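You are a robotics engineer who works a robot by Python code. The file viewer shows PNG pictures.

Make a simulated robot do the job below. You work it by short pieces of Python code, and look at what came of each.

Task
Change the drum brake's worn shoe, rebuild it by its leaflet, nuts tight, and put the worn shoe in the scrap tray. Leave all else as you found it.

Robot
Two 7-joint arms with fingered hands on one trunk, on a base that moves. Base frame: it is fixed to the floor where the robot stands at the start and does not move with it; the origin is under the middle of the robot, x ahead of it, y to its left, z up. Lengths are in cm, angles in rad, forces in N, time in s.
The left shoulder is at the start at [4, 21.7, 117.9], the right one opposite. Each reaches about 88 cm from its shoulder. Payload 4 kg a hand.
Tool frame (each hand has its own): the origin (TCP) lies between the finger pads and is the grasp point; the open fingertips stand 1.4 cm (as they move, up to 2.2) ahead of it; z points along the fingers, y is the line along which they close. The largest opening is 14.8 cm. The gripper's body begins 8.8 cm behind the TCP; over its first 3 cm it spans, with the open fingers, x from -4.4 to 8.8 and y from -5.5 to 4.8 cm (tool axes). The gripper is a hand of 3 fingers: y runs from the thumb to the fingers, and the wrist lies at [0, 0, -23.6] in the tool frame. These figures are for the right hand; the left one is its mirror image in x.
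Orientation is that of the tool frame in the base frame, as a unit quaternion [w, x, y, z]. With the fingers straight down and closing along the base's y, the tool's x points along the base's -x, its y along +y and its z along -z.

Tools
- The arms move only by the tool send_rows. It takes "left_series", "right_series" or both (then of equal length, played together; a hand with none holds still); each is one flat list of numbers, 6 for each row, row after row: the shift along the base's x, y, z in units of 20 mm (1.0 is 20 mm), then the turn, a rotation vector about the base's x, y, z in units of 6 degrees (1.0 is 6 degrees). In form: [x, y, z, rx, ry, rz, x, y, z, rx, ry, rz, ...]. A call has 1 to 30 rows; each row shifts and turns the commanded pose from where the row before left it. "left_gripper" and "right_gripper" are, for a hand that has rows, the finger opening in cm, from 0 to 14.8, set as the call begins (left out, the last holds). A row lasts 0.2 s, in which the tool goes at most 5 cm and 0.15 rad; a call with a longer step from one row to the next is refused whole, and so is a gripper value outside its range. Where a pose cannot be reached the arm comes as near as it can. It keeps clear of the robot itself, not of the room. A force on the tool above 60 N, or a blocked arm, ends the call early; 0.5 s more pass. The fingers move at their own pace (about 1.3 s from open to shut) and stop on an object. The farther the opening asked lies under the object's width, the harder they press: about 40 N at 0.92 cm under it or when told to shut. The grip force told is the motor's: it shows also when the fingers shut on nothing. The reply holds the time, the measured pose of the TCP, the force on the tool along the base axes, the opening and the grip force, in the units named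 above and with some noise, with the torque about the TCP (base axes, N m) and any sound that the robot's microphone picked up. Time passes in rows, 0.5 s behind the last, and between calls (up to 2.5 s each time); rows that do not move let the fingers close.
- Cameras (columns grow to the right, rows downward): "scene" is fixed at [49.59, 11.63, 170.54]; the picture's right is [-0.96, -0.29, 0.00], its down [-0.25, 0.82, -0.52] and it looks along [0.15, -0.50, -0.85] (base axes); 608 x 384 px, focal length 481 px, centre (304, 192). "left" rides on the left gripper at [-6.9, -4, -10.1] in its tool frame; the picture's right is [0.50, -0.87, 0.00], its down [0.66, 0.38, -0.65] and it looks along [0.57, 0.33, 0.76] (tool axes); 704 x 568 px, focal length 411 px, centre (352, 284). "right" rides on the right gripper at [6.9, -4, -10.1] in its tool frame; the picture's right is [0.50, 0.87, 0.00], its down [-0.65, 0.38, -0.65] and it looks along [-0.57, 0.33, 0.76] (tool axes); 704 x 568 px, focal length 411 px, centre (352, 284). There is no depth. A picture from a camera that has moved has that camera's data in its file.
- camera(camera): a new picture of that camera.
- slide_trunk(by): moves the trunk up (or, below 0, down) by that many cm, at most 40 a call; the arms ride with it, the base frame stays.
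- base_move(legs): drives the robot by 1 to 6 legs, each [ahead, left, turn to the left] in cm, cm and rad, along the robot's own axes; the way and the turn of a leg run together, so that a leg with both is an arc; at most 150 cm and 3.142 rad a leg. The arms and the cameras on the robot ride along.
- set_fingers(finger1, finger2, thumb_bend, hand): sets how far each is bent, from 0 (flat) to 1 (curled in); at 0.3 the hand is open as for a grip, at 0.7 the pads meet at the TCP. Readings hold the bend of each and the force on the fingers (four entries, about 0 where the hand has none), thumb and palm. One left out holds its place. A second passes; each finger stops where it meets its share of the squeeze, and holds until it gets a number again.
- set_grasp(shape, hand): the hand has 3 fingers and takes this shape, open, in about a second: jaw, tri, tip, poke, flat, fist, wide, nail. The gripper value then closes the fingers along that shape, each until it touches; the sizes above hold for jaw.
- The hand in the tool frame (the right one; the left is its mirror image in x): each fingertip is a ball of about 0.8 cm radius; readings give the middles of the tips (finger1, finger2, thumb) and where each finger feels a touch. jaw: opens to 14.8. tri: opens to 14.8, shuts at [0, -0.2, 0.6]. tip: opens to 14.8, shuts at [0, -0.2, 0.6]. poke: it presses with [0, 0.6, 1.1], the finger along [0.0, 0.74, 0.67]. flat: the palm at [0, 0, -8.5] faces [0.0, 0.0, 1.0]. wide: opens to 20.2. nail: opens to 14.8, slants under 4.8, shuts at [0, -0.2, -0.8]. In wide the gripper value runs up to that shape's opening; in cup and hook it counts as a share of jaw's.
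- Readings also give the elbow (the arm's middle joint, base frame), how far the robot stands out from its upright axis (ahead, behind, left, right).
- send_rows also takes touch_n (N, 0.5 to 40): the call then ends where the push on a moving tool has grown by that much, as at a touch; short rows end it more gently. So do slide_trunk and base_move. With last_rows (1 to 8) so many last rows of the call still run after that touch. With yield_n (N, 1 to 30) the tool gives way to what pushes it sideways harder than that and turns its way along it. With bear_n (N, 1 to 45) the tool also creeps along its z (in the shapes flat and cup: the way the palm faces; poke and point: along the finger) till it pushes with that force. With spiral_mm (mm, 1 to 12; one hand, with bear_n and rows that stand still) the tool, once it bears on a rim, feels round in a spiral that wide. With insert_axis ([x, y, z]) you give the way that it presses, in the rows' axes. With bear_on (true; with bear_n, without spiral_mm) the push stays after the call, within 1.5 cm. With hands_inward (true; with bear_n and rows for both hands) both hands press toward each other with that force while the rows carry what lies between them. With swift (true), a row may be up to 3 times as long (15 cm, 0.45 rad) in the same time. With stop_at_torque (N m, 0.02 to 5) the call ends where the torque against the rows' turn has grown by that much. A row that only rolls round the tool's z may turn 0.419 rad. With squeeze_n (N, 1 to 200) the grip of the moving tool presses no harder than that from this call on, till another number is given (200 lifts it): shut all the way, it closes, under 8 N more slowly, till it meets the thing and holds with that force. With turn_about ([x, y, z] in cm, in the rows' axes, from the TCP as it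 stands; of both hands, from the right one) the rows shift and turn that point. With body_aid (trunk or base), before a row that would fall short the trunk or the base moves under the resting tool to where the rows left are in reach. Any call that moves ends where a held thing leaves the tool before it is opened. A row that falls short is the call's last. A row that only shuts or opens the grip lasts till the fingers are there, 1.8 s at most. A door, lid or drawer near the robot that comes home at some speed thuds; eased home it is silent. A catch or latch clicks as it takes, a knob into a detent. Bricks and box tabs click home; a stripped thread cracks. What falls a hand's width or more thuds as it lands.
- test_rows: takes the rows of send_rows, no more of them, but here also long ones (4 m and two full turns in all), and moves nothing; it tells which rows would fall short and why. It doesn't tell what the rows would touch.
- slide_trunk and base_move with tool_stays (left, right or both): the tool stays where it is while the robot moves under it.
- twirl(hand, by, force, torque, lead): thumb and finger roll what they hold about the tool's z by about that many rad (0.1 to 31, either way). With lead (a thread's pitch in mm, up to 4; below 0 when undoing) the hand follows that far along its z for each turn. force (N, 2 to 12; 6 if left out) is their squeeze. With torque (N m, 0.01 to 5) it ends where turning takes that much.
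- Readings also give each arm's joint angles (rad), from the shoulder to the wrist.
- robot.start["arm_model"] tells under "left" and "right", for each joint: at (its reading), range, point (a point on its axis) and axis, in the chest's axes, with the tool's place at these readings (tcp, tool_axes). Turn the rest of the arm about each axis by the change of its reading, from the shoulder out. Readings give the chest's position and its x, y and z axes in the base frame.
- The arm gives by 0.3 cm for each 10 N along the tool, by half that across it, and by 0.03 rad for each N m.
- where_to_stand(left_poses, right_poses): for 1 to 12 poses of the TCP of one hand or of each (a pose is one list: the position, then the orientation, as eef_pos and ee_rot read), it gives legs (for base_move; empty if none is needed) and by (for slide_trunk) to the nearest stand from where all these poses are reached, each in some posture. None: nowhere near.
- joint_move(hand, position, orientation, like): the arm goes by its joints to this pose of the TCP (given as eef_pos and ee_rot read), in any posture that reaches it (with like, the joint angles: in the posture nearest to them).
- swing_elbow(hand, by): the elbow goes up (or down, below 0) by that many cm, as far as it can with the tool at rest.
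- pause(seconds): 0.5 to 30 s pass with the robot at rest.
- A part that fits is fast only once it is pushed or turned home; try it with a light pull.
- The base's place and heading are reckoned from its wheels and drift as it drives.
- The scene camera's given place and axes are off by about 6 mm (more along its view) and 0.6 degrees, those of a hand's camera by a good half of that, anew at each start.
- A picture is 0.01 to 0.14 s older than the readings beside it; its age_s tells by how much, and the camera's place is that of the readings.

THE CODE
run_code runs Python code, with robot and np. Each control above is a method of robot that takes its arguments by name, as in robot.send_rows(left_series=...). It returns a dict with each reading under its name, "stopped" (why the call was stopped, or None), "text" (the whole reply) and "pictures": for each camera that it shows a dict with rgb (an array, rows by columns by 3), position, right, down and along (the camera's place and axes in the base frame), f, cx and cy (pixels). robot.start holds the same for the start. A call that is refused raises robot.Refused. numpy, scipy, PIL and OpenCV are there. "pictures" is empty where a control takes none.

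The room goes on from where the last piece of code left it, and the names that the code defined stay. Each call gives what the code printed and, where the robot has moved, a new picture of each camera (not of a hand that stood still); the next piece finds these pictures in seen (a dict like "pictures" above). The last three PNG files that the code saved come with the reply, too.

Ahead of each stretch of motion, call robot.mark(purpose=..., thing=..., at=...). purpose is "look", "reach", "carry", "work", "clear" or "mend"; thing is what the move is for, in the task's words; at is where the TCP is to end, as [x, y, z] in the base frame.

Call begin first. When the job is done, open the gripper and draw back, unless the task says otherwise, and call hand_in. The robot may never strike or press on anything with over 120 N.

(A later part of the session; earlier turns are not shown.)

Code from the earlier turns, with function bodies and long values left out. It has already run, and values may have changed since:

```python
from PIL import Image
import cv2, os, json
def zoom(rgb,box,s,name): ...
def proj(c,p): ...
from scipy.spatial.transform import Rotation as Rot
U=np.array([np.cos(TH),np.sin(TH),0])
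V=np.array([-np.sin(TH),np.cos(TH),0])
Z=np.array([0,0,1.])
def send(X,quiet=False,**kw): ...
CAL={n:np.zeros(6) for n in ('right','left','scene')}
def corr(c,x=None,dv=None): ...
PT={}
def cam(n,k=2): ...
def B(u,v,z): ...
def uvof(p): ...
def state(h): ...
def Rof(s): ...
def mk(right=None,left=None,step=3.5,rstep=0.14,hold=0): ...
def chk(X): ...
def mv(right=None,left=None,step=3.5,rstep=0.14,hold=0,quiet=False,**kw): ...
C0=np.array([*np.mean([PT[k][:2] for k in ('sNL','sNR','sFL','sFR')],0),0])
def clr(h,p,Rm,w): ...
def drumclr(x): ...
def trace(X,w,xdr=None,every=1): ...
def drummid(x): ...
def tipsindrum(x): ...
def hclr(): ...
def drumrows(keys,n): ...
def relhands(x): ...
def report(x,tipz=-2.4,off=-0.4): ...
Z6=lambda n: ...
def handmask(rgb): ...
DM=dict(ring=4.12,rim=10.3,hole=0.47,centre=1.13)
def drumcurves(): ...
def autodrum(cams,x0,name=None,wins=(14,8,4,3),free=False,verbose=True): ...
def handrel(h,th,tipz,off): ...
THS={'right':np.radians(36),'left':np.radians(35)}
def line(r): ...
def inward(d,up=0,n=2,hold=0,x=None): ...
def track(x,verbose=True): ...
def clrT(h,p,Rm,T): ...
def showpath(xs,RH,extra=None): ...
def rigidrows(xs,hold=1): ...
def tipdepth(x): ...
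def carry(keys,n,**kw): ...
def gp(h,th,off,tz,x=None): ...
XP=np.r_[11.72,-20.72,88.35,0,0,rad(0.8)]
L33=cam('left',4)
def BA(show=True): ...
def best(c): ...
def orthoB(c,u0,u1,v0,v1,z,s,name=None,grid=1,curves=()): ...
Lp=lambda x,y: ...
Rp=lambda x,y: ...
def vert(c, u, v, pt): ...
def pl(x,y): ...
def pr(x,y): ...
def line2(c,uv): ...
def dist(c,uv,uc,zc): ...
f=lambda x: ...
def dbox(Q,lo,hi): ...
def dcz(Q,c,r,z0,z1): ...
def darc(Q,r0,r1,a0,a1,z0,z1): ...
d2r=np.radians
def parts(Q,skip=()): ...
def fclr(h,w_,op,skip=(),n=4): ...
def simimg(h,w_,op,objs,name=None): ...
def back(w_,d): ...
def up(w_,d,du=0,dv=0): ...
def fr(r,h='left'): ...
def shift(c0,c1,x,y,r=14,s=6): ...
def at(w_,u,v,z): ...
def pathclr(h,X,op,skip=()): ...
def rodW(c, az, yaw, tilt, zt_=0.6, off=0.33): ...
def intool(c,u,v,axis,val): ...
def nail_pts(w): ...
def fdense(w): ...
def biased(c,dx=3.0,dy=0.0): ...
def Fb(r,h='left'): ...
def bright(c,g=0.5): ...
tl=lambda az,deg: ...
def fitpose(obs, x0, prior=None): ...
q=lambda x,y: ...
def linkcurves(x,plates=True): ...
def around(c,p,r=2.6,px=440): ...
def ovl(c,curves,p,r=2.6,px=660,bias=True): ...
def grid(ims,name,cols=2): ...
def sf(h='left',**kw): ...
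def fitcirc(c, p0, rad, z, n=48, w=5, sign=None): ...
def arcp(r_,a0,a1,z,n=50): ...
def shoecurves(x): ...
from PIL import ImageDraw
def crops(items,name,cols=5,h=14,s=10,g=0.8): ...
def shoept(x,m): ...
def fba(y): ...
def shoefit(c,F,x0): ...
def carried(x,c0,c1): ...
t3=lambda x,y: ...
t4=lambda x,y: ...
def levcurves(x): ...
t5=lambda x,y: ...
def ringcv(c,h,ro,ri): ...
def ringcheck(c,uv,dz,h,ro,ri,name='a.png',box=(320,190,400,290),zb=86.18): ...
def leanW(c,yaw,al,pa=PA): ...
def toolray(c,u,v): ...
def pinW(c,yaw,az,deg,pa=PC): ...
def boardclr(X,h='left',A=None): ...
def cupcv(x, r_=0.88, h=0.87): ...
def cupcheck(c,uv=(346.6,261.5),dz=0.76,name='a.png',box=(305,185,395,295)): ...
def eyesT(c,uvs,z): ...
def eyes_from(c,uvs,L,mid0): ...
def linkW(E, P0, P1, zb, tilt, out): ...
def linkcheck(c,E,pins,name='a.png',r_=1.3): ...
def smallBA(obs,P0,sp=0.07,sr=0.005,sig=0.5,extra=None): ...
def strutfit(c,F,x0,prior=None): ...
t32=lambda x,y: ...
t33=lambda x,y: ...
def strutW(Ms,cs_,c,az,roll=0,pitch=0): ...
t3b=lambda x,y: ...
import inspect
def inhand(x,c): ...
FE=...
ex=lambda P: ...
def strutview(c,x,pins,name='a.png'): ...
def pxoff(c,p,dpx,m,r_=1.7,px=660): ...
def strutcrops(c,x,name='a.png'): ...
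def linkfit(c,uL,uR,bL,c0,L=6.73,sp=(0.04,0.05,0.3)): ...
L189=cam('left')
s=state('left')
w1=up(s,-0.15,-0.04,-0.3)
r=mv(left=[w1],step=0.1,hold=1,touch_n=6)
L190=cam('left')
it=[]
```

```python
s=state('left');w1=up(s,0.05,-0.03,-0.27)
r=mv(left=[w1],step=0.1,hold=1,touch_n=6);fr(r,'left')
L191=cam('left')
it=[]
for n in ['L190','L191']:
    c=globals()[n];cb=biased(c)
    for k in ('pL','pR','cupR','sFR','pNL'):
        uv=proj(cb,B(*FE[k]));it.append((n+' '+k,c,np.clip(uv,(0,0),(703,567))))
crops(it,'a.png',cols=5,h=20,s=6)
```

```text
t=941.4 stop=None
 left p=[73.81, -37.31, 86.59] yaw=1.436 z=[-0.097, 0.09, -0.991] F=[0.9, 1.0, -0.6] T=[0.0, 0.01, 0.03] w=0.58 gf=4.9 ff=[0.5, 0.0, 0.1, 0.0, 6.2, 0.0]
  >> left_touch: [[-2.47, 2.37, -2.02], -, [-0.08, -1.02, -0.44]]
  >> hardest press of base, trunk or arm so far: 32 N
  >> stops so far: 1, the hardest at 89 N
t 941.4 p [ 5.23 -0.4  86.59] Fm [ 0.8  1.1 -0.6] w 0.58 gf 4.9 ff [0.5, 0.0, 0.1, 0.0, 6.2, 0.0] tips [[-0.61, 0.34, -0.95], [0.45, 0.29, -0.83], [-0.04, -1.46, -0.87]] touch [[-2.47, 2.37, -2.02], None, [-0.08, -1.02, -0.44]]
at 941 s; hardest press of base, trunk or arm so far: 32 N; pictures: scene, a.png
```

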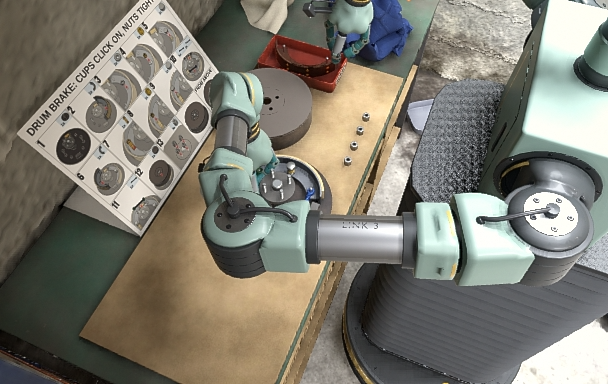

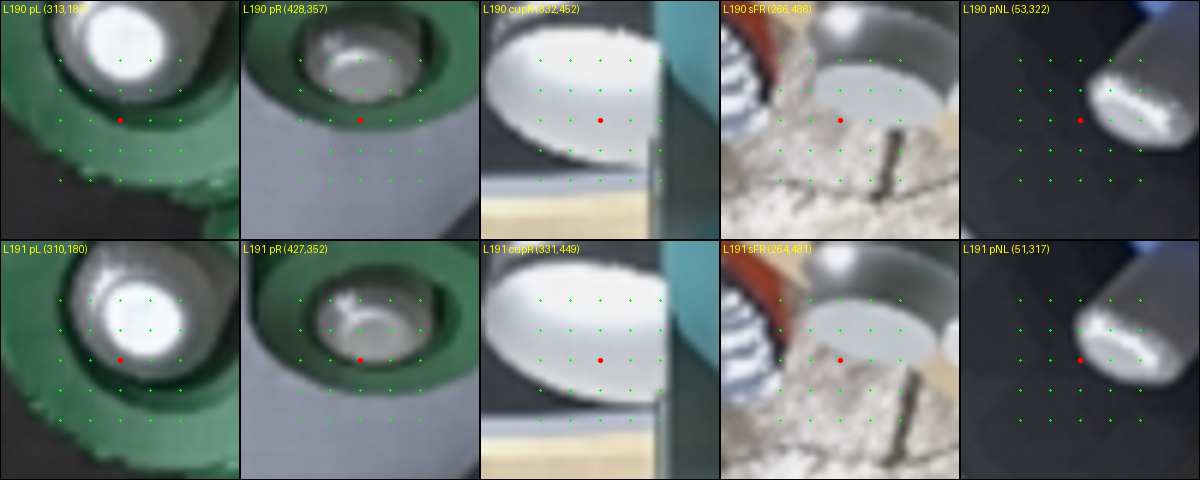

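```python
s=state('left')
w1=up(s,0.1,0.25,0.05);w2=up(s,1.2,0.55,0.15);w2[4:]-=U*d2r(2);w3=up(s,3.2,1.3,0.5);w3[4:]-=U*d2r(4);w4=up(s,6.5,2.2,1.5);w4[4:]=0
robot.mark(purpose='clear',thing='green return spring',at=[float(a) for a in w4[:3]])
for w in (s,w1,w2,w3,w4): print(fclr('left',w,-1.7))
r=mv(left=[w1],step=0.15,hold=1,left_gripper=1.7,squeeze_n=200);fr(r,'left')
r=mv(left=[w2,w3,w4],step=0.9,hold=1,touch_n=8);fr(r,'left')
L192=cam('left')
```

```text
[('flange', -0.05), ('wcyl', 0.25), ('rimR', 0.57), ('studs', 0.61)]
[('flange', 0.14), ('wcyl', 0.31), ('pins', 0.51), ('rimR', 0.64)]
[('flange', 0.37), ('pins', 0.76), ('rimR', 0.9), ('studs', 1.16)]
[('flange', 1.41), ('studs', 1.76), ('rimL', 2.15), ('pins', 2.31)]
[('studs', 2.98), ('flange', 4.08), ('hub', 4.93), ('rimL', 5.05)]
t=942.3 stop=None
 left p=[73.93, -37.43, 86.81] yaw=1.436 z=[-0.097, 0.09, -0.991] F=[1.2, 0.6, -0.5] T=[0.01, 0.01, 0.01] w=1.7 gf=0.1 ff=[0.0, 0.1, 0.1, 0.0, 0.0, 0.0]
  >> hardest press of base, trunk or arm so far: 32 N
  >> stops so far: 1, the hardest at 89 N
t 942.3 p [ 5.36 -0.51 86.81] Fm [ 1.1  0.7 -0.5] w 1.7 gf 0.1 ff [0.0, 0.1, 0.1, 0.0, 0.0, 0.0] tips [[-1.49, 0.9, -0.77], [1.41, 0.77, -0.75], [0.03, -1.69, -0.85]] touch None 
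t=945.7 stop=None
 left p=[76.15, -36.37, 93.18] yaw=1.431 z=[0.005, 0.004, -1.0] F=[0.3, -0.1, 0.3] T=[0.01, -0.01, -0.01] w=1.67 gf=0.1 ff=[0.1, 0.0, 0.1, 0.1, 0.1, 0.0]
  >> hardest press of base, trunk or arm so far: 32 N
  >> stops so far: 1, the hardest at 89 N
t 945.7 p [ 7.48  0.76 93.18] Fm [ 0.3 -0.1  0.3] w 1.67 gf 0.1 ff [0.1, 0.0, 0.1, 0.1, 0.1, 0.0] tips [[-1.49, 0.9, -0.77], [1.52, 0.91, -0.76], [0.03, -1.69, -0.85]] touch None
at 946 s; hardest press of base, trunk or arm so far: 32 N; pictures: scene, left
```

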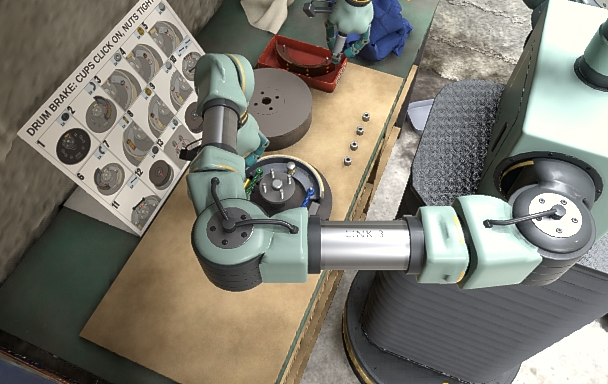

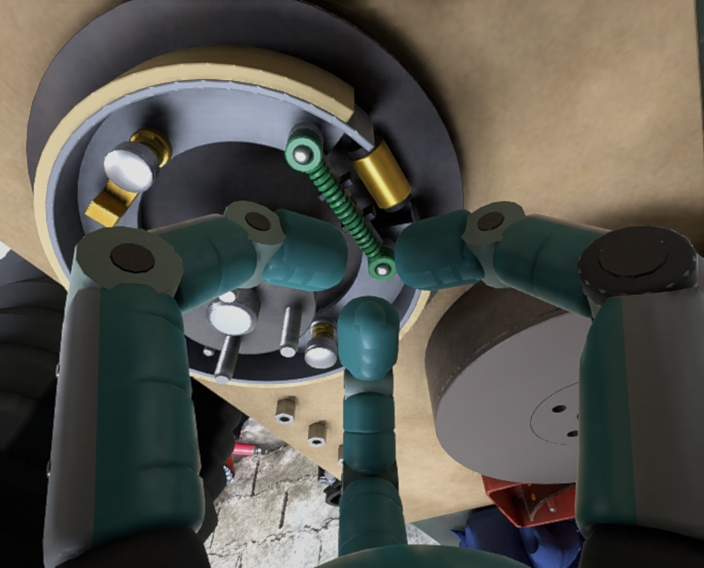

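```python
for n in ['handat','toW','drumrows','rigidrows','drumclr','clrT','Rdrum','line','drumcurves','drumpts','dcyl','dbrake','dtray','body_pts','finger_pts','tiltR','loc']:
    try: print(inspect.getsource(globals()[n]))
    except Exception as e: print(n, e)
print(DM,THS)
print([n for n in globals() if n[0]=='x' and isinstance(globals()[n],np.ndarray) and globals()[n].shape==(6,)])
ims=[]
for n in ['L1','L2','R1','R6','R25','L25','R30','L30','R31','L31','R33','L33']:
    im=Image.fromarray(np.asarray(globals()[n]['rgb']).astype(np.uint8)).resize((440,355));ImageDraw.Draw(im).text((5,5),n,fill=(255,255,0));ims.append(np.array(im))
grid(ims,'a.png',4)
```

```text
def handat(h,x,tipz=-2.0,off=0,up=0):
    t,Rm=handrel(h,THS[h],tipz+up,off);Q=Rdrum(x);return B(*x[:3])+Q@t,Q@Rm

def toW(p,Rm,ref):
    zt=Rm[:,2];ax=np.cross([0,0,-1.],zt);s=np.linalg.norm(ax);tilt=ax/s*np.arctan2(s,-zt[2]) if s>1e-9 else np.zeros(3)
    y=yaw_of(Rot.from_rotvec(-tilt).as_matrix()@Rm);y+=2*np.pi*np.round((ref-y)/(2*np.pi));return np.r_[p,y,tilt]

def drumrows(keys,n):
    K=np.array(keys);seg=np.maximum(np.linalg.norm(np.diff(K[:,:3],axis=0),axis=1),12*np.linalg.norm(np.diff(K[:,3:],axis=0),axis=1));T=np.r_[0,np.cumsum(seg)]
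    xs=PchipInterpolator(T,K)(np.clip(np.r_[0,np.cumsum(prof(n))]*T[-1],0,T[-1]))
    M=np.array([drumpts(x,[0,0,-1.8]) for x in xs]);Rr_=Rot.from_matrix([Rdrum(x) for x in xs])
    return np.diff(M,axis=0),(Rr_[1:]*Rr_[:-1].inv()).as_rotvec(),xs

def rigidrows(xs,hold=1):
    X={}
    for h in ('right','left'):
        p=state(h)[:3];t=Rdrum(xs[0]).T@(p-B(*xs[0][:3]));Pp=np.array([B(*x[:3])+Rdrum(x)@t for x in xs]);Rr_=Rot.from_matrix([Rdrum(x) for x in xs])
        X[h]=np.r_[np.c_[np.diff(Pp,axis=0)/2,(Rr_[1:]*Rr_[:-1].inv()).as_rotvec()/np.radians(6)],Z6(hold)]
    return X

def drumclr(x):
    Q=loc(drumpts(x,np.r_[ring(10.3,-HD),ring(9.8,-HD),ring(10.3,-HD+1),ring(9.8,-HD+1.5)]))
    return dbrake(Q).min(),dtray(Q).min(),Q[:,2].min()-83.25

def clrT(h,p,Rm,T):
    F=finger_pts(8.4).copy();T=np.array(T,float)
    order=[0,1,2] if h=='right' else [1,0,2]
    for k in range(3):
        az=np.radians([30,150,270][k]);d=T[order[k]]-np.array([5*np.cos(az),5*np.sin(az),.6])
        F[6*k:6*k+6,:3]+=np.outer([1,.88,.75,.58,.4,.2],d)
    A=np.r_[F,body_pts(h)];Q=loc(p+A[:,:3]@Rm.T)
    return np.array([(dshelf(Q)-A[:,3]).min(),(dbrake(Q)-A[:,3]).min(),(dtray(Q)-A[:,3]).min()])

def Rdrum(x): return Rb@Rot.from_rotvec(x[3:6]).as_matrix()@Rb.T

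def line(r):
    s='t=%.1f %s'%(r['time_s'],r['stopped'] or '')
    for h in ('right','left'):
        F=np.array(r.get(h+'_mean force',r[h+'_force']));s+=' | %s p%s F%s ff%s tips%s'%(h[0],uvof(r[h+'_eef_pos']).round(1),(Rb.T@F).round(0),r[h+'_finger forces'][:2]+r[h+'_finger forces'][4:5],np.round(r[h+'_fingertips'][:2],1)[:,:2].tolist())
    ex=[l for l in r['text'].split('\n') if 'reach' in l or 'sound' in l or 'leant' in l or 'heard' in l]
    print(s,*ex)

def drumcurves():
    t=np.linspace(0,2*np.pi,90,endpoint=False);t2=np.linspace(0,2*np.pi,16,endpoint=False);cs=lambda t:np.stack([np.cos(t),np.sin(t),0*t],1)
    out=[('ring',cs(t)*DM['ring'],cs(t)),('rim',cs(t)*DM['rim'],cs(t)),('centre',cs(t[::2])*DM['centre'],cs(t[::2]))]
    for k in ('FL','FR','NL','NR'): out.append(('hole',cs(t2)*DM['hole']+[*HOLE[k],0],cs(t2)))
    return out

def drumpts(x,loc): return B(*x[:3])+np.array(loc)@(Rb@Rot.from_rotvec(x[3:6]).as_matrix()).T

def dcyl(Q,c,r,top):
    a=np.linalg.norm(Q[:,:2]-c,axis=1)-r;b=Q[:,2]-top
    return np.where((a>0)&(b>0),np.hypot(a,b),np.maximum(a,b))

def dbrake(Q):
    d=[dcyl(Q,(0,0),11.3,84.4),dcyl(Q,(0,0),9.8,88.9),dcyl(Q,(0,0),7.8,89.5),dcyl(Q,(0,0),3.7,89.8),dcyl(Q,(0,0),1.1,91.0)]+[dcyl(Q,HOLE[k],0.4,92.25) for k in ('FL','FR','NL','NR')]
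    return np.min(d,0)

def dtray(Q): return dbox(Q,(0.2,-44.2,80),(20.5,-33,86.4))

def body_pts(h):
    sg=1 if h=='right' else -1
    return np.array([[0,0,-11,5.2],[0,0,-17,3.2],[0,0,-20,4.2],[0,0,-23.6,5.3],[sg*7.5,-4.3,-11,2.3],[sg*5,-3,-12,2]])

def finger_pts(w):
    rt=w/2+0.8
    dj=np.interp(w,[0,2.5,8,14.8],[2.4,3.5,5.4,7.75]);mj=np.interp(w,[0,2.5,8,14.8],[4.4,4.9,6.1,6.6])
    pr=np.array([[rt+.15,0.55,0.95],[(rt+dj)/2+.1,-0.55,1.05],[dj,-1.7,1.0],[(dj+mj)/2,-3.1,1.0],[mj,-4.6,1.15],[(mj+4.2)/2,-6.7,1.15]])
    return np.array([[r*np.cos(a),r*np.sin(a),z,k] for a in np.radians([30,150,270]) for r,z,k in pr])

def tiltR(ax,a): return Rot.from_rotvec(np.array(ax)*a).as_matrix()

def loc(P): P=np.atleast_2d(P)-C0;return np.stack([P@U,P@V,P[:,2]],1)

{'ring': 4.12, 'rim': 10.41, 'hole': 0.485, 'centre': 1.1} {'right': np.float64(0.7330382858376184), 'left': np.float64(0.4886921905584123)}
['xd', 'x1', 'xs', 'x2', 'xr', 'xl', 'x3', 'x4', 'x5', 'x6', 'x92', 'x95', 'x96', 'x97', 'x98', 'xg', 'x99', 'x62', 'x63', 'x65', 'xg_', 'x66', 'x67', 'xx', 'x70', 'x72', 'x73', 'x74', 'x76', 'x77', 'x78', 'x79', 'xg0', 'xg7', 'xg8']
at 946 s; hardest press of base, trunk or arm so far: 32 N; pictures: a.png
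```

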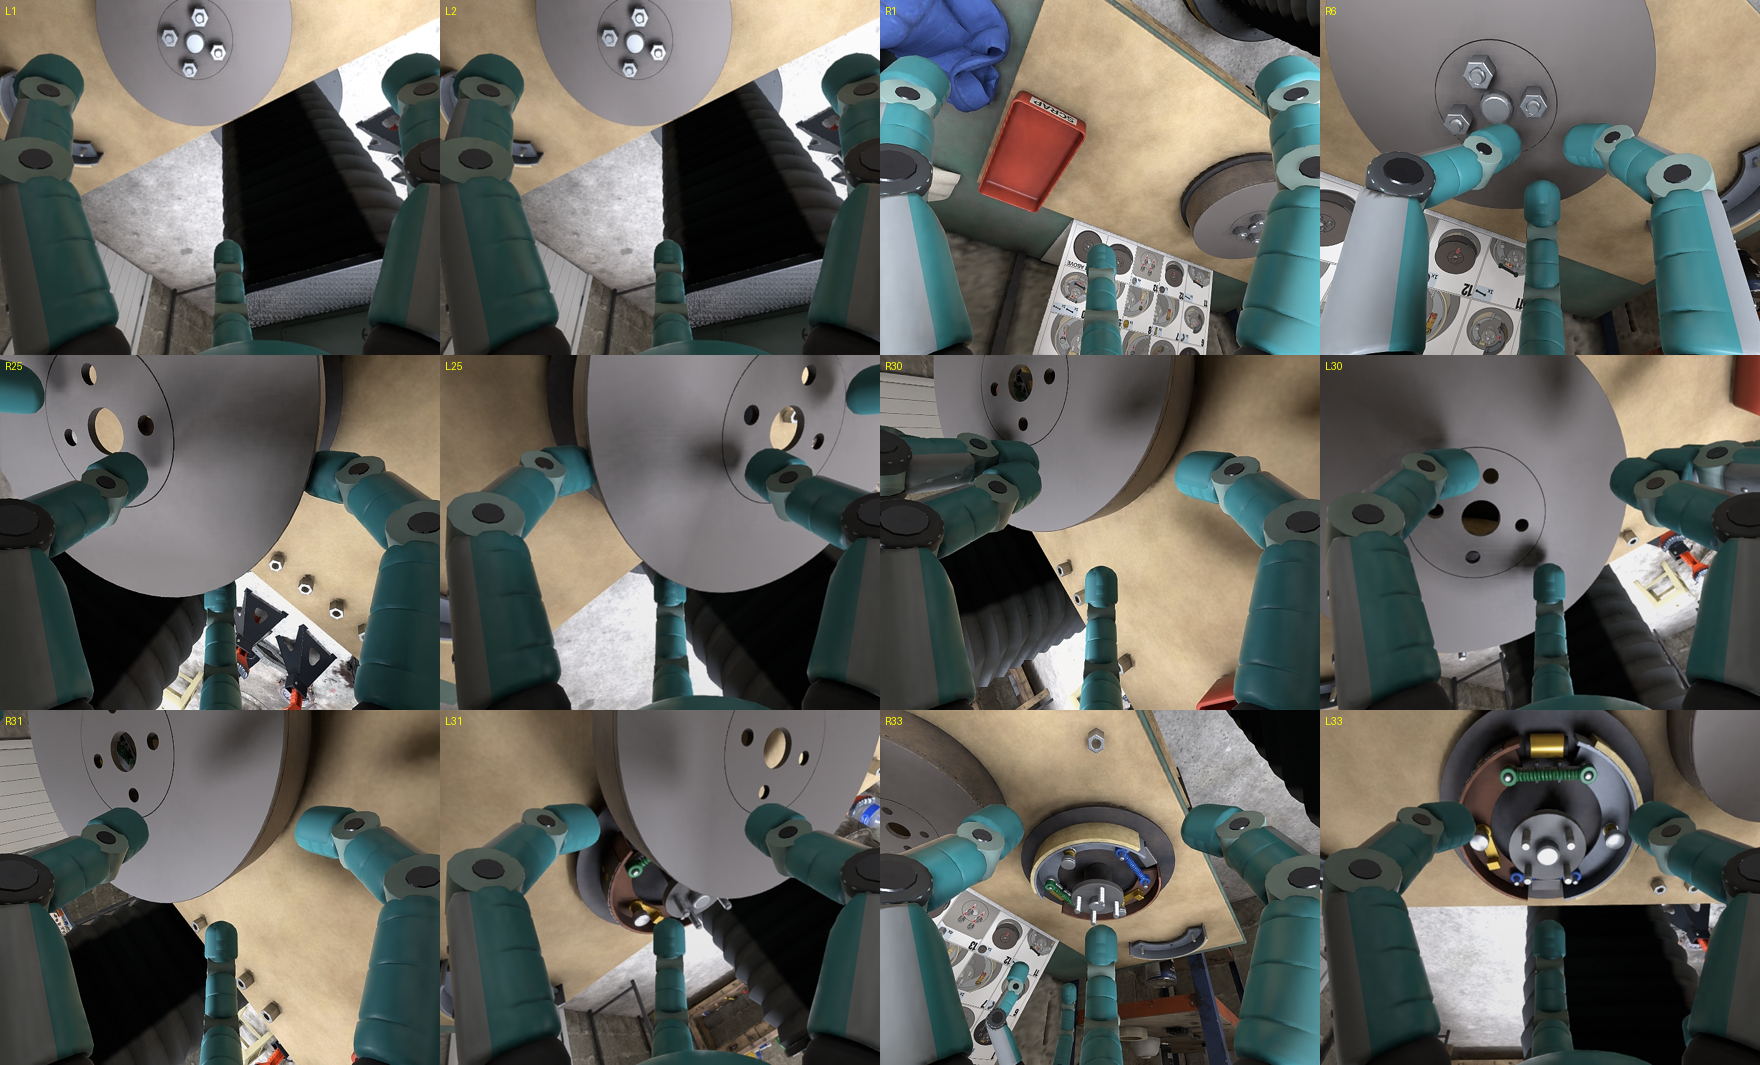

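```python
O=PT['lBL'];ax=PT['lBR']-PT['lBL'];Wd=np.linalg.norm(ax);ax/=Wd;ay=PT['lTL']-PT['lBL'];Hd=np.linalg.norm(ay);ay/=Hd
def leaf(c,x0=0,x1=None,y0=0,y1=None,s=30):
    x1=Wd if x1 is None else x1;y1=Hd if y1 is None else y1
    xs_,ys_=np.meshgrid(np.arange(x0,x1,1/s),np.arange(y1,y0,-1/s));Pw=O+xs_[...,None]*ax+ys_[...,None]*ay
    uv=proj(c,Pw.reshape(-1,3)).reshape(*xs_.shape,2).astype(np.float32)-0.5
    return cv2.remap(np.asarray(c['rgb']).astype(np.uint8),uv[...,0],uv[...,1],cv2.INTER_CUBIC)
sc=[]
for n in [n for n in list(globals()) if n[0] in 'LR' and n[1:].isdigit() and isinstance(globals()[n],dict) and 'rgb' in globals()[n]]:
    c=dict(globals()[n]);c['name']='left' if n[0]=='L' else 'right';c=corr(c)
    Pw=np.array([O+x*ax+y*ay for x in np.linspace(18,41,8) for y in np.linspace(1,9,4)]);uv=proj(c,Pw);z=(Pw-c['position'])@c['along']
    ok=(z>0)&(uv[:,0]>0)&(uv[:,0]<703)&(uv[:,1]>0)&(uv[:,1]<567)
    if ok.sum()>10:
        m=handmask(c['rgb']);vis=[o and not m[int(p[1]),int(p[0])] for o,p in zip(ok,uv)];sc.append((sum(vis)/np.mean(z)**1.0,n,sum(vis),np.mean(z).round(0)))
sc.sort(reverse=True);print(sc[:10])
ims=[]
for _,n,_,_ in sc[:4]:
    c=dict(globals()[n]);c['name']='left' if n[0]=='L' else 'right';ims.append(leaf(corr(c),0,None,0,11,36))
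Image.fromarray(np.concatenate(ims,0)).save('a.png')
Image.fromarray(leaf(corr(cam('scene',4)) if 'scene' in CAL else cam('scene',4),s=28)).save('b.png')
```

```text
[(np.float64(0.5752648719730062), 'L123', 26, np.float64(45.0)), (np.float64(0.5659548369125559), 'L69', np.int64(21), np.float64(37.0)), (np.float64(0.552821769727533), 'L124', 25, np.float64(45.0)), (np.float64(0.539015673548105), 'L68', np.int64(20), np.float64(37.0)), (np.float64(0.5197783553934078), 'R13', 20, np.float64(38.0)), (np.float64(0.5150108721053113), 'R20', 18, np.float64(35.0)), (np.float64(0.5009838084194694), 'R16', 18, np.float64(36.0)), (np.float64(0.4928551677367452), 'R10', np.int64(17), np.float64(34.0)), (np.float64(0.49055323568537684), 'R12', np.int64(18), np.float64(37.0)), (np.float64(0.47879466818730604), 'L125', 22, np.float64(46.0))]
at 946 s; hardest press of base, trunk or arm so far: 32 N; pictures: a.png, b.png
```

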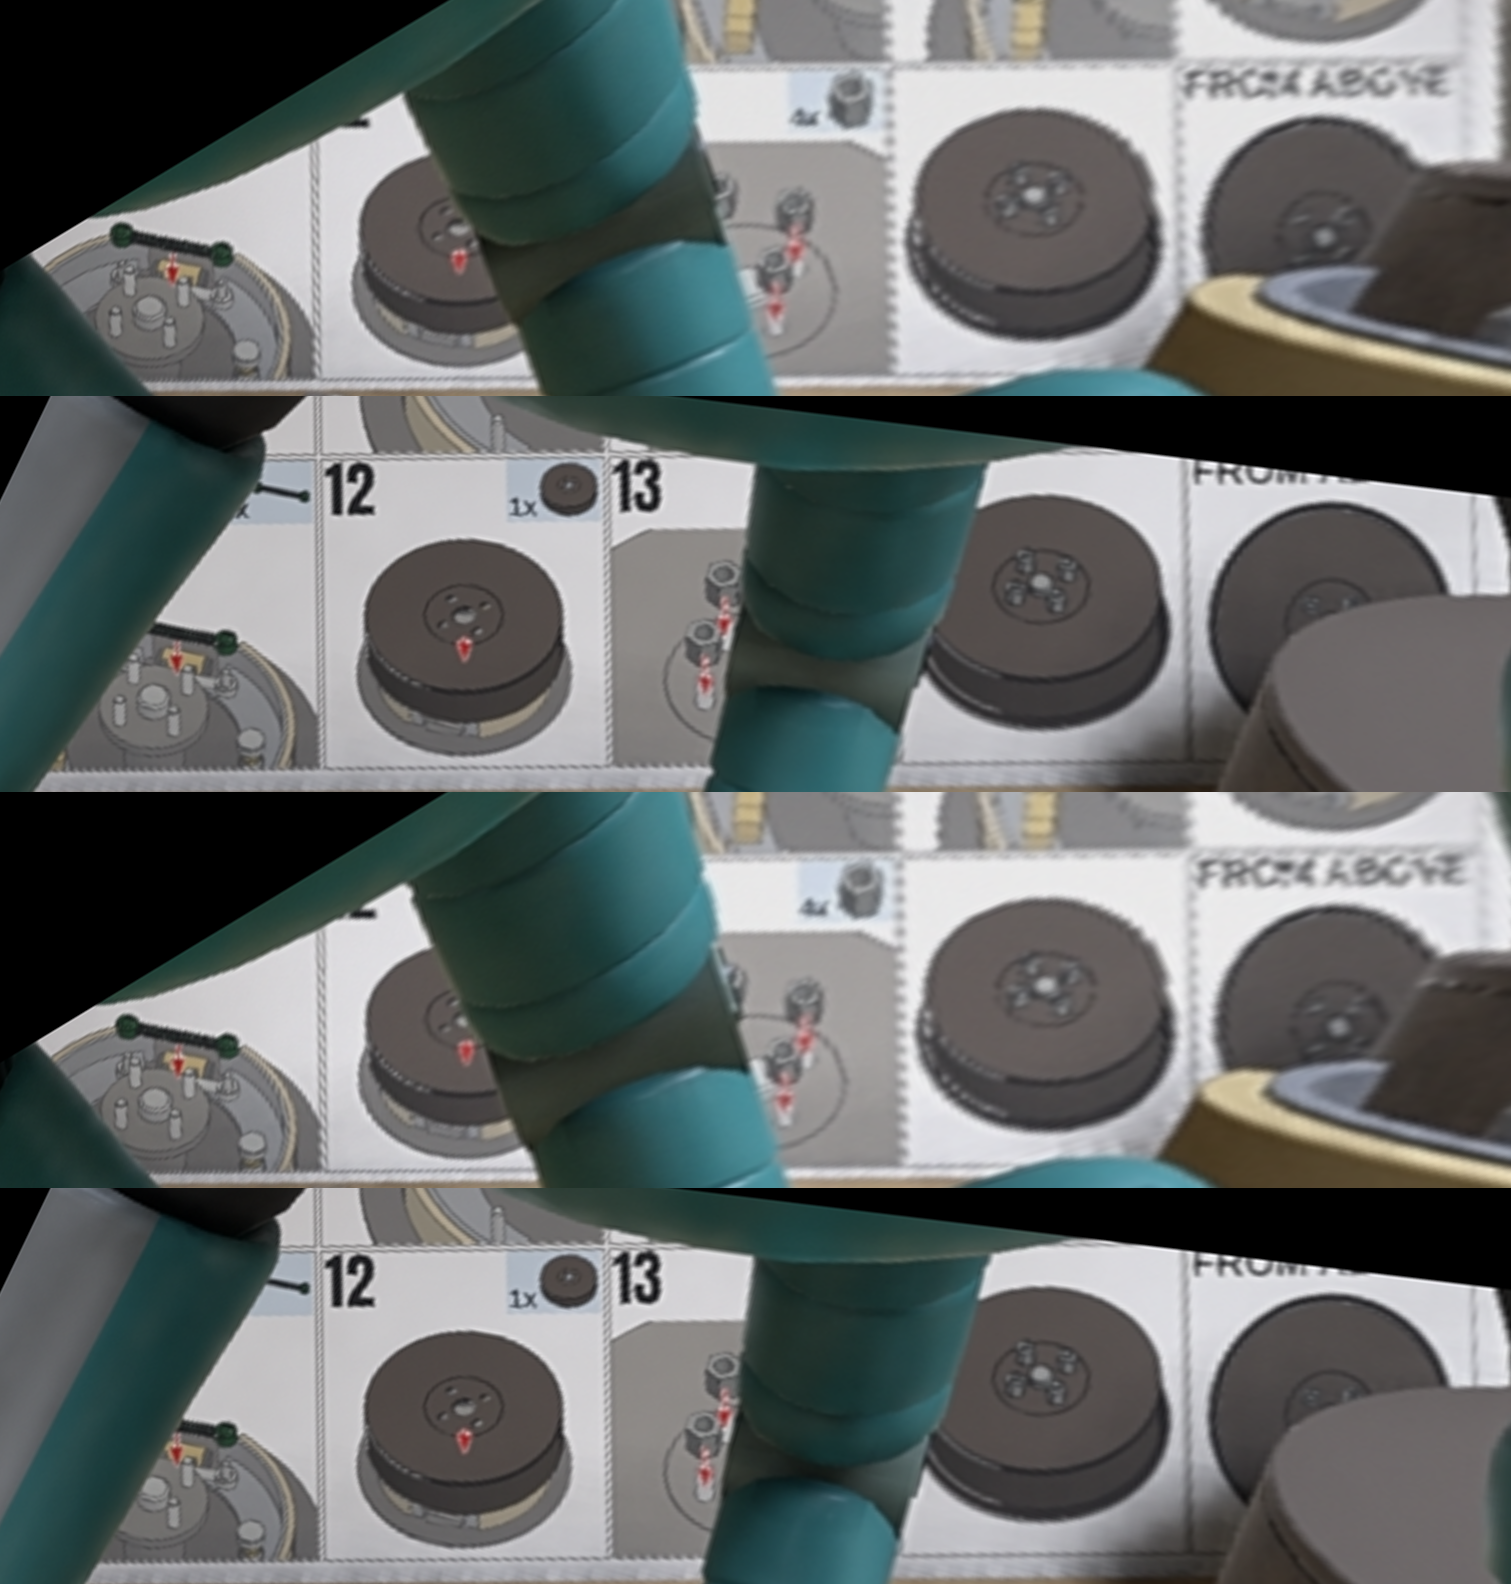

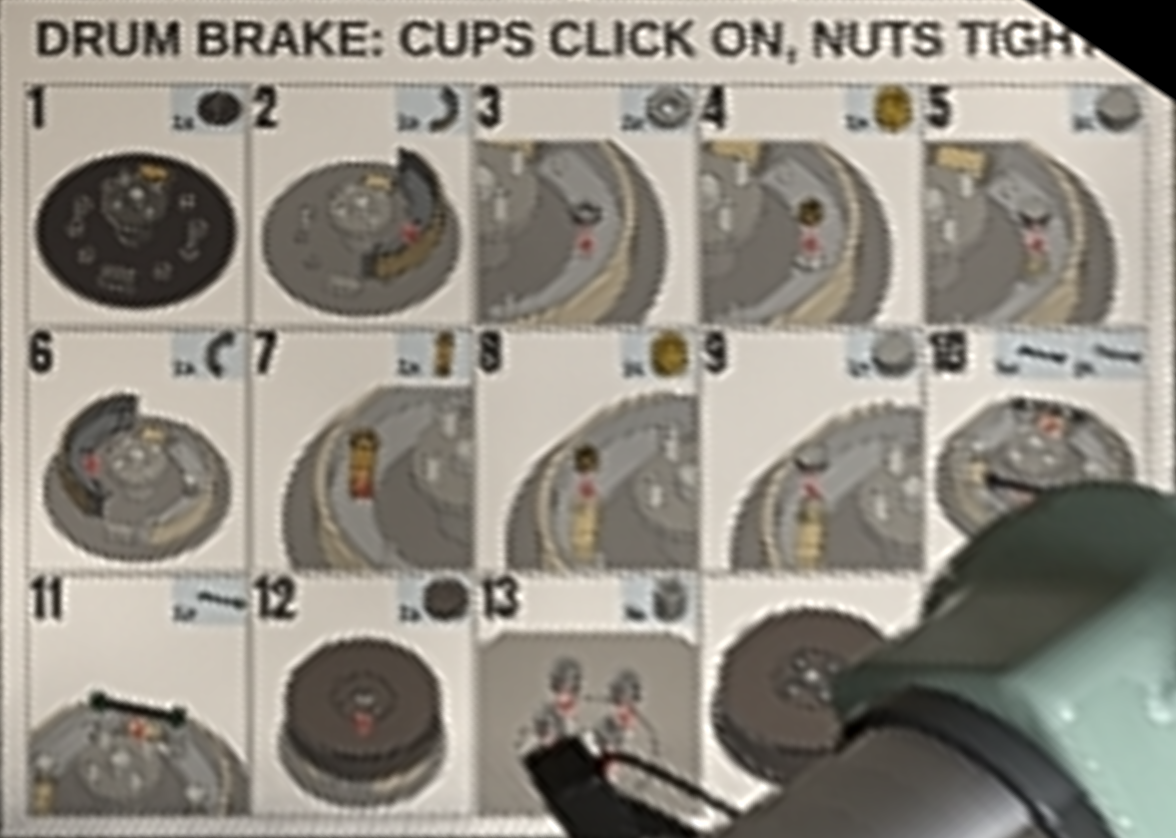

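```python
def orth(c,z,R=11.5,s=34):
    us,vs=np.meshgrid(np.arange(R,-R,-1/s),np.arange(R,-R,-1/s),indexing='ij');Pw=np.array([C0[0],C0[1],0])+us[...,None]*U+vs[...,None]*V+Z*z
    uv=proj(c,Pw.reshape(-1,3)).reshape(*us.shape,2).astype(np.float32)-0.5
    im=cv2.remap(np.asarray(bright(c,0.8)['rgb']).astype(np.uint8),uv[...,0],uv[...,1],cv2.INTER_CUBIC)
    for r_,col in ((9.12,(255,0,0)),(9.5,(0,255,0))): cv2.circle(im,(int(R*s),int(R*s)),int(r_*s),col,1)
    return im
c33=dict(L33);c33['name']='left'
grid([orth(corr(c33),87.9),orth(corr(L192),87.9)],'a.png',2)
```

```text
at 946 s; hardest press of base, trunk or arm so far: 32 N; pictures: a.png
```

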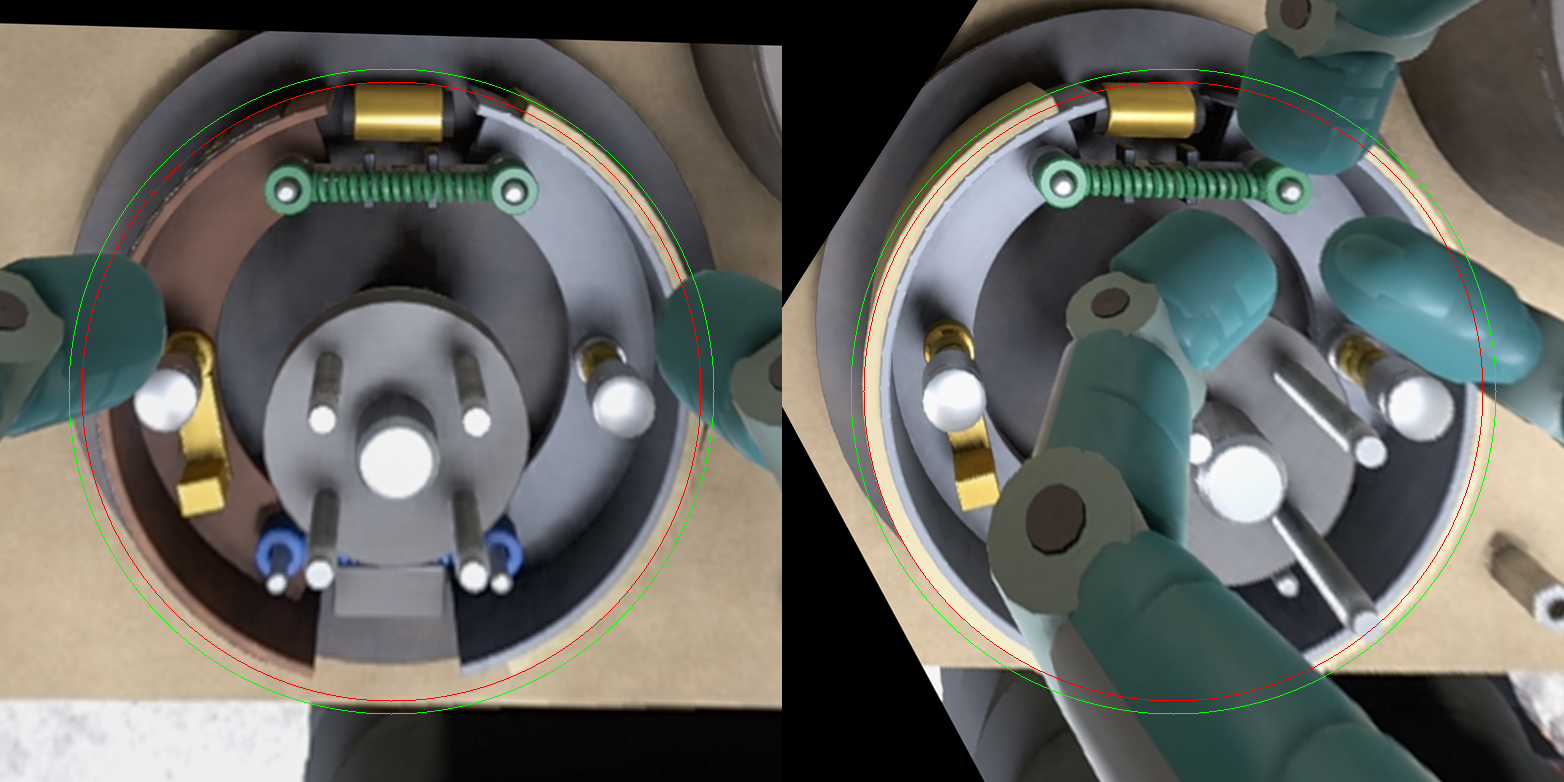

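```python
xd=autodrum([corr(L192)],XP.copy(),name='a.png')
def vx(x,phi): 
    y=np.array(x,float).copy();y[3:]=(Rot.from_rotvec(x[3:])*Rot.from_rotvec([0,0,phi])).as_rotvec();return y
KEYS=[[11.72,-20.72,88.35],[11.5,-20.7,90.0],[9.2,-20.4,92.4],[6.6,-19,95.4],[4.2,-14.8,98.3],[1.2,-5,98.9],[0,0,98.6],[0,0,90.35]]
for ph in (-12,-20,-26):
    print('phi',ph)
    Wp={h:[] for h in ('right','left')}
    for k in KEYS:
        x=vx(np.r_[k,0,0,0],d2r(ph));o=[]
        for h,th in (('right',36),('left',35)):
            w=gp(h,th,-1.6,-2.0,x);Wp[h].append(w)
            w0=gp(h,th,0,-2.3,x)
            o+= [np.round(clr(h,w[:3],Rof(w),8.4)[0],1),np.round(clr(h,w0[:3],Rof(w0),8.4)[1:3],1),uvof(w[:3]-23.6*Rof(w)[:,2]).round(0)]
        print(k,np.round(drumclr(np.r_[k,0,0,0]),1),*o)
    X=mk(right=Wp['right'],left=Wp['left'],step=4.5);print(len(X['left']),chk(X)[:400].replace('\n',' | '))
```

```text
drum [ 11.94 -20.8   88.52] [-0.1 -0.2  2.6] n [33 41 26  0] med 0.27 []
phi -12
[11.72, -20.72, 88.35] [ 9.8 12.3  0. ] 3.3 [16.  -0.4] [  7. -41. 107.] 16.8 [ 0.6 15.8] [ 16.  -1. 108.]
[11.5, -20.7, 90.0] [ 9.7 12.3  1.7] 1.8 [16.5  0.8] [  7. -41. 109.] 15.4 [ 1.4 16.3] [ 16.  -1. 109.]
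[9.2, -20.4, 92.4] [ 8.2 12.6  4.1] 0.9 [16.1  3. ] [  5. -41. 111.] 13.7 [ 1.2 17.5] [ 13.  -0. 112.]
[6.6, -19, 95.4] [ 6.4 14.5  7.1] 1.9 [15.5  6.3] [  2. -39. 114.] 12.7 [ 2.9 20.2] [ 11.   1. 115.]
[4.2, -14.8, 98.3] [ 4.7 19.4 10. ] 3.8 [14. 11.] [ -0. -35. 117.] 15.0 [ 3.1 25.3] [  8.   5. 118.]
[1.2, -5, 98.9] [ 4.3 29.  10.6] 6.8 [ 8.5 18.3] [ -3. -25. 118.] 24.3 [ 4.9 34.2] [  5.  15. 118.]
[0, 0, 98.6] [ 4.5 33.8 10.2] 8.6 [ 6.6 21.8] [ -4. -20. 118.] 29.3 [ 6.6 38.7] [  4.  20. 118.]
[0, 0, 90.35] [-0. 33.  2.] 10.0 [ 0.6 17.1] [ -4. -20. 109.] 31.8 [ 0.6 36.5] [  4.  20. 110.]
44 every row is in reach | left fingertips at the last pose, as now bent (base frame): [[72.5, -29.0, 90.4], [69.7, -28.1, 90.4], [70.4, -30.6, 91.9]] | right fingertips at the last pose, as now bent (base frame): [[68.0, -44.0, 89.3], [64.9, -43.0, 89.3], [67.1, -41.4, 90.9]]
phi -20
[11.72, -20.72, 88.35] [ 9.8 12.3  0. ] 4.3 [15.6 -0.5] [  5. -40. 107.] 16.1 [ 2.1 15.7] [ 19.  -1. 108.]
[11.5, -20.7, 90.0] [ 9.7 12.3  1.7] 3.1 [16.2  0.7] [  4. -40. 109.] 14.7 [ 2.7 16.2] [ 19.  -1. 109.]
[9.2, -20.4, 92.4] [ 8.2 12.6  4.1] 3.2 [15.8  3. ] [  2. -40. 111.] 12.9 [ 2.  17.4] [ 16.  -1. 112.]
[6.6, -19, 95.4] [ 6.4 14.5  7.1] 4.7 [15.3  6.3] [ -1. -39. 114.] 11.6 [ 3.1 20.1] [ 14.   0. 115.]
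[4.2, -14.8, 98.3] [ 4.7 19.4 10. ] 4.0 [13.8 10.9] [ -3. -34. 117.] 13.8 [ 3.3 25.2] [ 11.   5. 118.]
[1.2, -5, 98.9] [ 4.3 29.  10.6] 7.0 [ 8.2 18.1] [ -6. -25. 118.] 23.0 [ 5.1 34.1] [  8.  14. 118.]
[0, 0, 98.6] [ 4.5 33.8 10.2] 11.4 [ 6.6 21.7] [ -7. -20. 118.] 27.9 [ 6.6 38.6] [  7.  19. 118.]
[0, 0, 90.35] [-0. 33.  2.] 12.7 [ 0.6 17.8] [ -7. -20. 109.] 30.5 [ 0.6 36.4] [  7.  19. 110.]
46 every row is in reach | left fingertips at the last pose, as now bent (base frame): [[73.5, -29.6, 90.4], [70.8, -28.4, 90.4], [71.3, -30.9, 91.9]] | right fingertips at the last pose, as now bent (base frame): [[66.9, -43.8, 89.3], [64.0, -42.4, 89.3], [66.4, -41.1, 90.8]]
phi -26
[11.72, -20.72, 88.35] [ 9.8 12.3  0. ] 5.5 [15.4 -0.5] [  3. -40. 107.] 15.5 [ 3.5 15.5] [ 21.  -2. 108.]
[11.5, -20.7, 90.0] [ 9.7 12.3  1.7] 4.4 [15.9  0.7] [  2. -40. 109.] 14.1 [ 3.8 16. ] [ 21.  -2. 109.]
[9.2, -20.4, 92.4] [ 8.2 12.6  4.1] 4.9 [15.5  3. ] [  0. -39. 111.] 12.2 [ 2.7 17.2] [ 18.  -2. 112.]
[6.6, -19, 95.4] [ 6.4 14.5  7.1] 6.5 [15.1  6.3] [ -3. -38. 114.] 10.8 [ 3.3 19.9] [ 16.  -1. 115.]
[4.2, -14.8, 98.3] [ 4.7 19.4 10. ] 4.4 [13.7 10.9] [ -5. -34. 117.] 12.7 [ 3.8 25. ] [ 13.   4. 118.]
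[1.2, -5, 98.9] [ 4.3 29.  10.6] 7.5 [ 8.  18.2] [ -8. -24. 118.] 21.9 [ 5.  33.9] [ 10.  13. 118.]
[0, 0, 98.6] [ 4.5 33.8 10.2] 11.7 [ 6.6 21.7] [ -9. -19. 118.] 26.8 [ 6.6 38.4] [  9.  18. 118.]
[0, 0, 90.35] [-0. 33.  2.] 14.7 [ 0.6 18. ] [ -9. -19. 109.] 29.5 [ 0.5 36.2] [  9.  18. 110.]
47 every row is in reach | left fingertips at the last pose, as now bent (base frame): [[74.2, -30.2, 90.4], [71.6, -28.6, 90.4], [71.8, -31.2, 91.9]] | right fingertips at the last pose, as now bent (base frame): [[66.1, -43.6, 89.3], [63.4, -41.9, 89.3], [65.9, -40.9, 90.9]]
at 946 s; hardest press of base, trunk or arm so far: 32 N; pictures: scene, a.png
```

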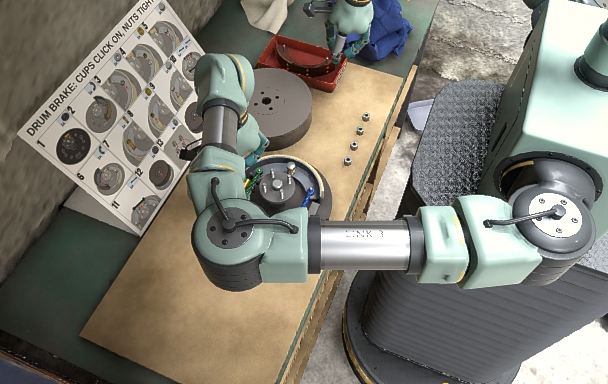

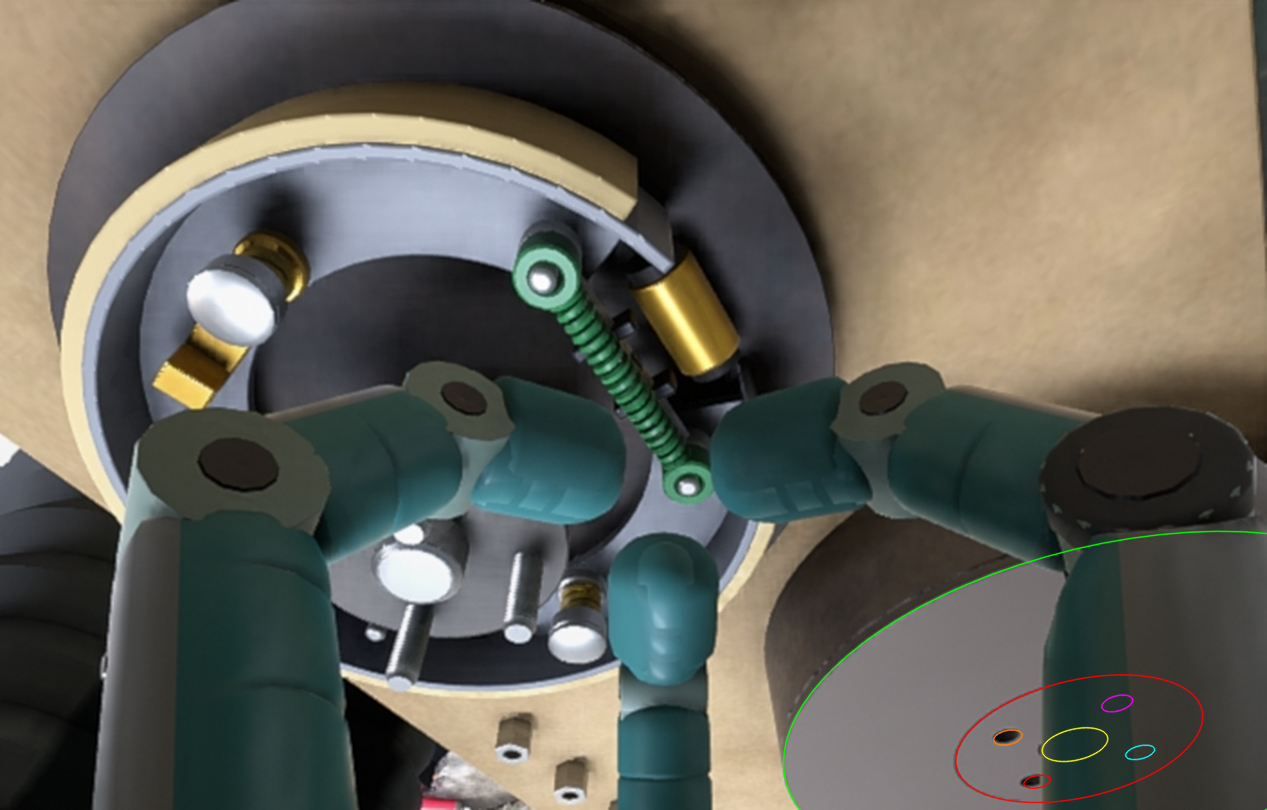

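```python
XD=np.array([11.78,-20.74,88.35,0,0,0])
gR=gp('right',38,0.35,-2.3,XD);gL=gp('left',35,0.35,-2.3,XD)
print('grip R',np.round(clr('right',gR[:3],Rof(gR),8.4),2),'L',fclr('left',gL,8.4))
aR=gp('right',38,1.5,-0.3,XD);aR0=up(aR,0.6,-7.5,-0.6);aR0[4:]*=0.92
aL=gp('left',35,0.9,1.2,XD);aL0=up(aL,3.4,-1.5,3.5);aL0[3]=0.45;aL0[4:]*=0.65
sR,sL=state('right'),state('left');print(uvof(sR[:3]),sR[3:],uvof(aR0[:3]),aR0[3:],uvof(aR[:3]),uvof(sL[:3]),uvof(aL0[:3]),uvof(aL[:3]))
X=mk(right=[aR0,aR],left=[aL0,aL],step=2.5,rstep=0.125,hold=1)
trace(X,{'right':8.4,'left':8.4},XD);pathclr('left',X,8.4);print(chk(X)[:60])
```

```text
grip R [ 3.84 16.95 -0.2   1.84] L [('rimR', 0.16), ('plate', 1.1), ('webR', 2.15), ('pins', 2.47)]
[ -0.12 -35.06  94.98] [ 3.05 -0.01 -0.17 -0.  ] [  4.28 -31.57  90.66] [ 3.05  0.61 -0.06  0.  ] [ 11.78 -30.97  90.06] [ 7.42  0.91 93.21] [10.28 -7.71 94.88] [ 11.78 -11.21  91.48]
right 17 rows; min clearance shelf,brake,tray,mat,drum [ 1.6 17.1  0.7  3.8  1. ] at [12  8 14 15 12]
left 17 rows; min clearance shelf,brake,tray,mat,drum [17.   1.  17.9  5.3  1.3] at [10 15 15 15 15]
17 rows [('drum', (1.23, 15)), ('studs', (1.97, 0)), ('rimR', (1.98, 16)), ('flange', (2.69, 0))]
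every row is in reach
left fingertips at the last pose, as n
at 946 s; hardest press of base, trunk or arm so far: 32 N; pictures: scene
```

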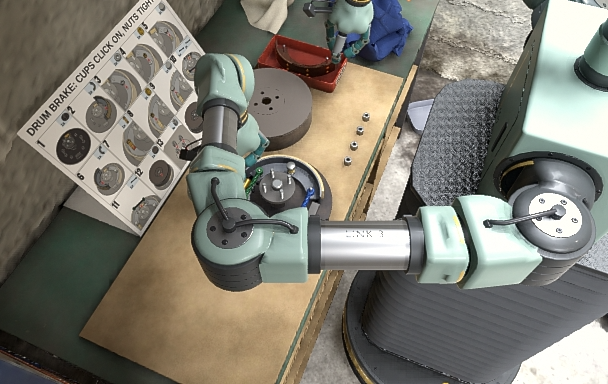

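```python
robot.mark(purpose='reach',thing='brake drum',at=[float(a) for a in gR[:3]])
X1={h:X[h][:9] for h in X};X2={h:X[h][9:] for h in X}
r=send(X1,quiet=True,left_gripper=8.4,right_gripper=8.4,squeeze_n=200);line(r)
if not r['stopped']:
    r=send(X2,quiet=True,touch_n=12);line(r)
print(r['right_fingertips'],r['left_fingertips'],r['right_elbow'] if 'right_elbow' in r else [k for k in r if 'elbow' in k])
R193,L193=cam('right'),cam('left')
xr=autodrum([corr(R193)],XD.copy(),name='a.png');xl=autodrum([corr(L193)],XD.copy(),name='b.png')
```

```text
t=948.8  | r p[  3.6 -31.6  90.8] F[-1.  0.  0.] ff[0.1, 0.0, 0.0] tips[[4.3, 2.5], [-4.3, 2.4]] | l p[ 9.9 -7.  94.6] F[ 0.  0. -1.] ff[0.1, 0.0, 0.1] tips[[-4.3, 2.6], [4.4, 2.5]]
t=952.7  | r p[ 11.7 -31.   90.2] F[-1.  1.  0.] ff[0.0, 0.1, 0.0] tips[[4.3, 2.5], [-4.3, 2.4]] | l p[ 11.9 -11.2  91.5] F[-1. -1.  0.] ff[0.1, 0.1, 0.0] tips[[-4.3, 2.6], [4.4, 2.5]]
[[4.3, 2.51, 0.62], [-4.3, 2.43, 0.5], [0.02, -5.01, 0.64]] [[-4.34, 2.56, 0.64], [4.37, 2.49, 0.61], [0.03, -4.99, 0.71]] [50.1, -91.87, 116.33]
drum [ 11.73 -20.75  88.4 ] [-0.2  0.1  0. ] n [48 46 52 45] med 0.45 []
drum [ 11.62 -20.99  88.3 ] [ 0.5 -0.4  2.2] n [50 43 57 44] med 0.39 []
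at 953 s; hardest press of base, trunk or arm so far: 32 N; pictures: scene, right, left, a.png, b.png
```

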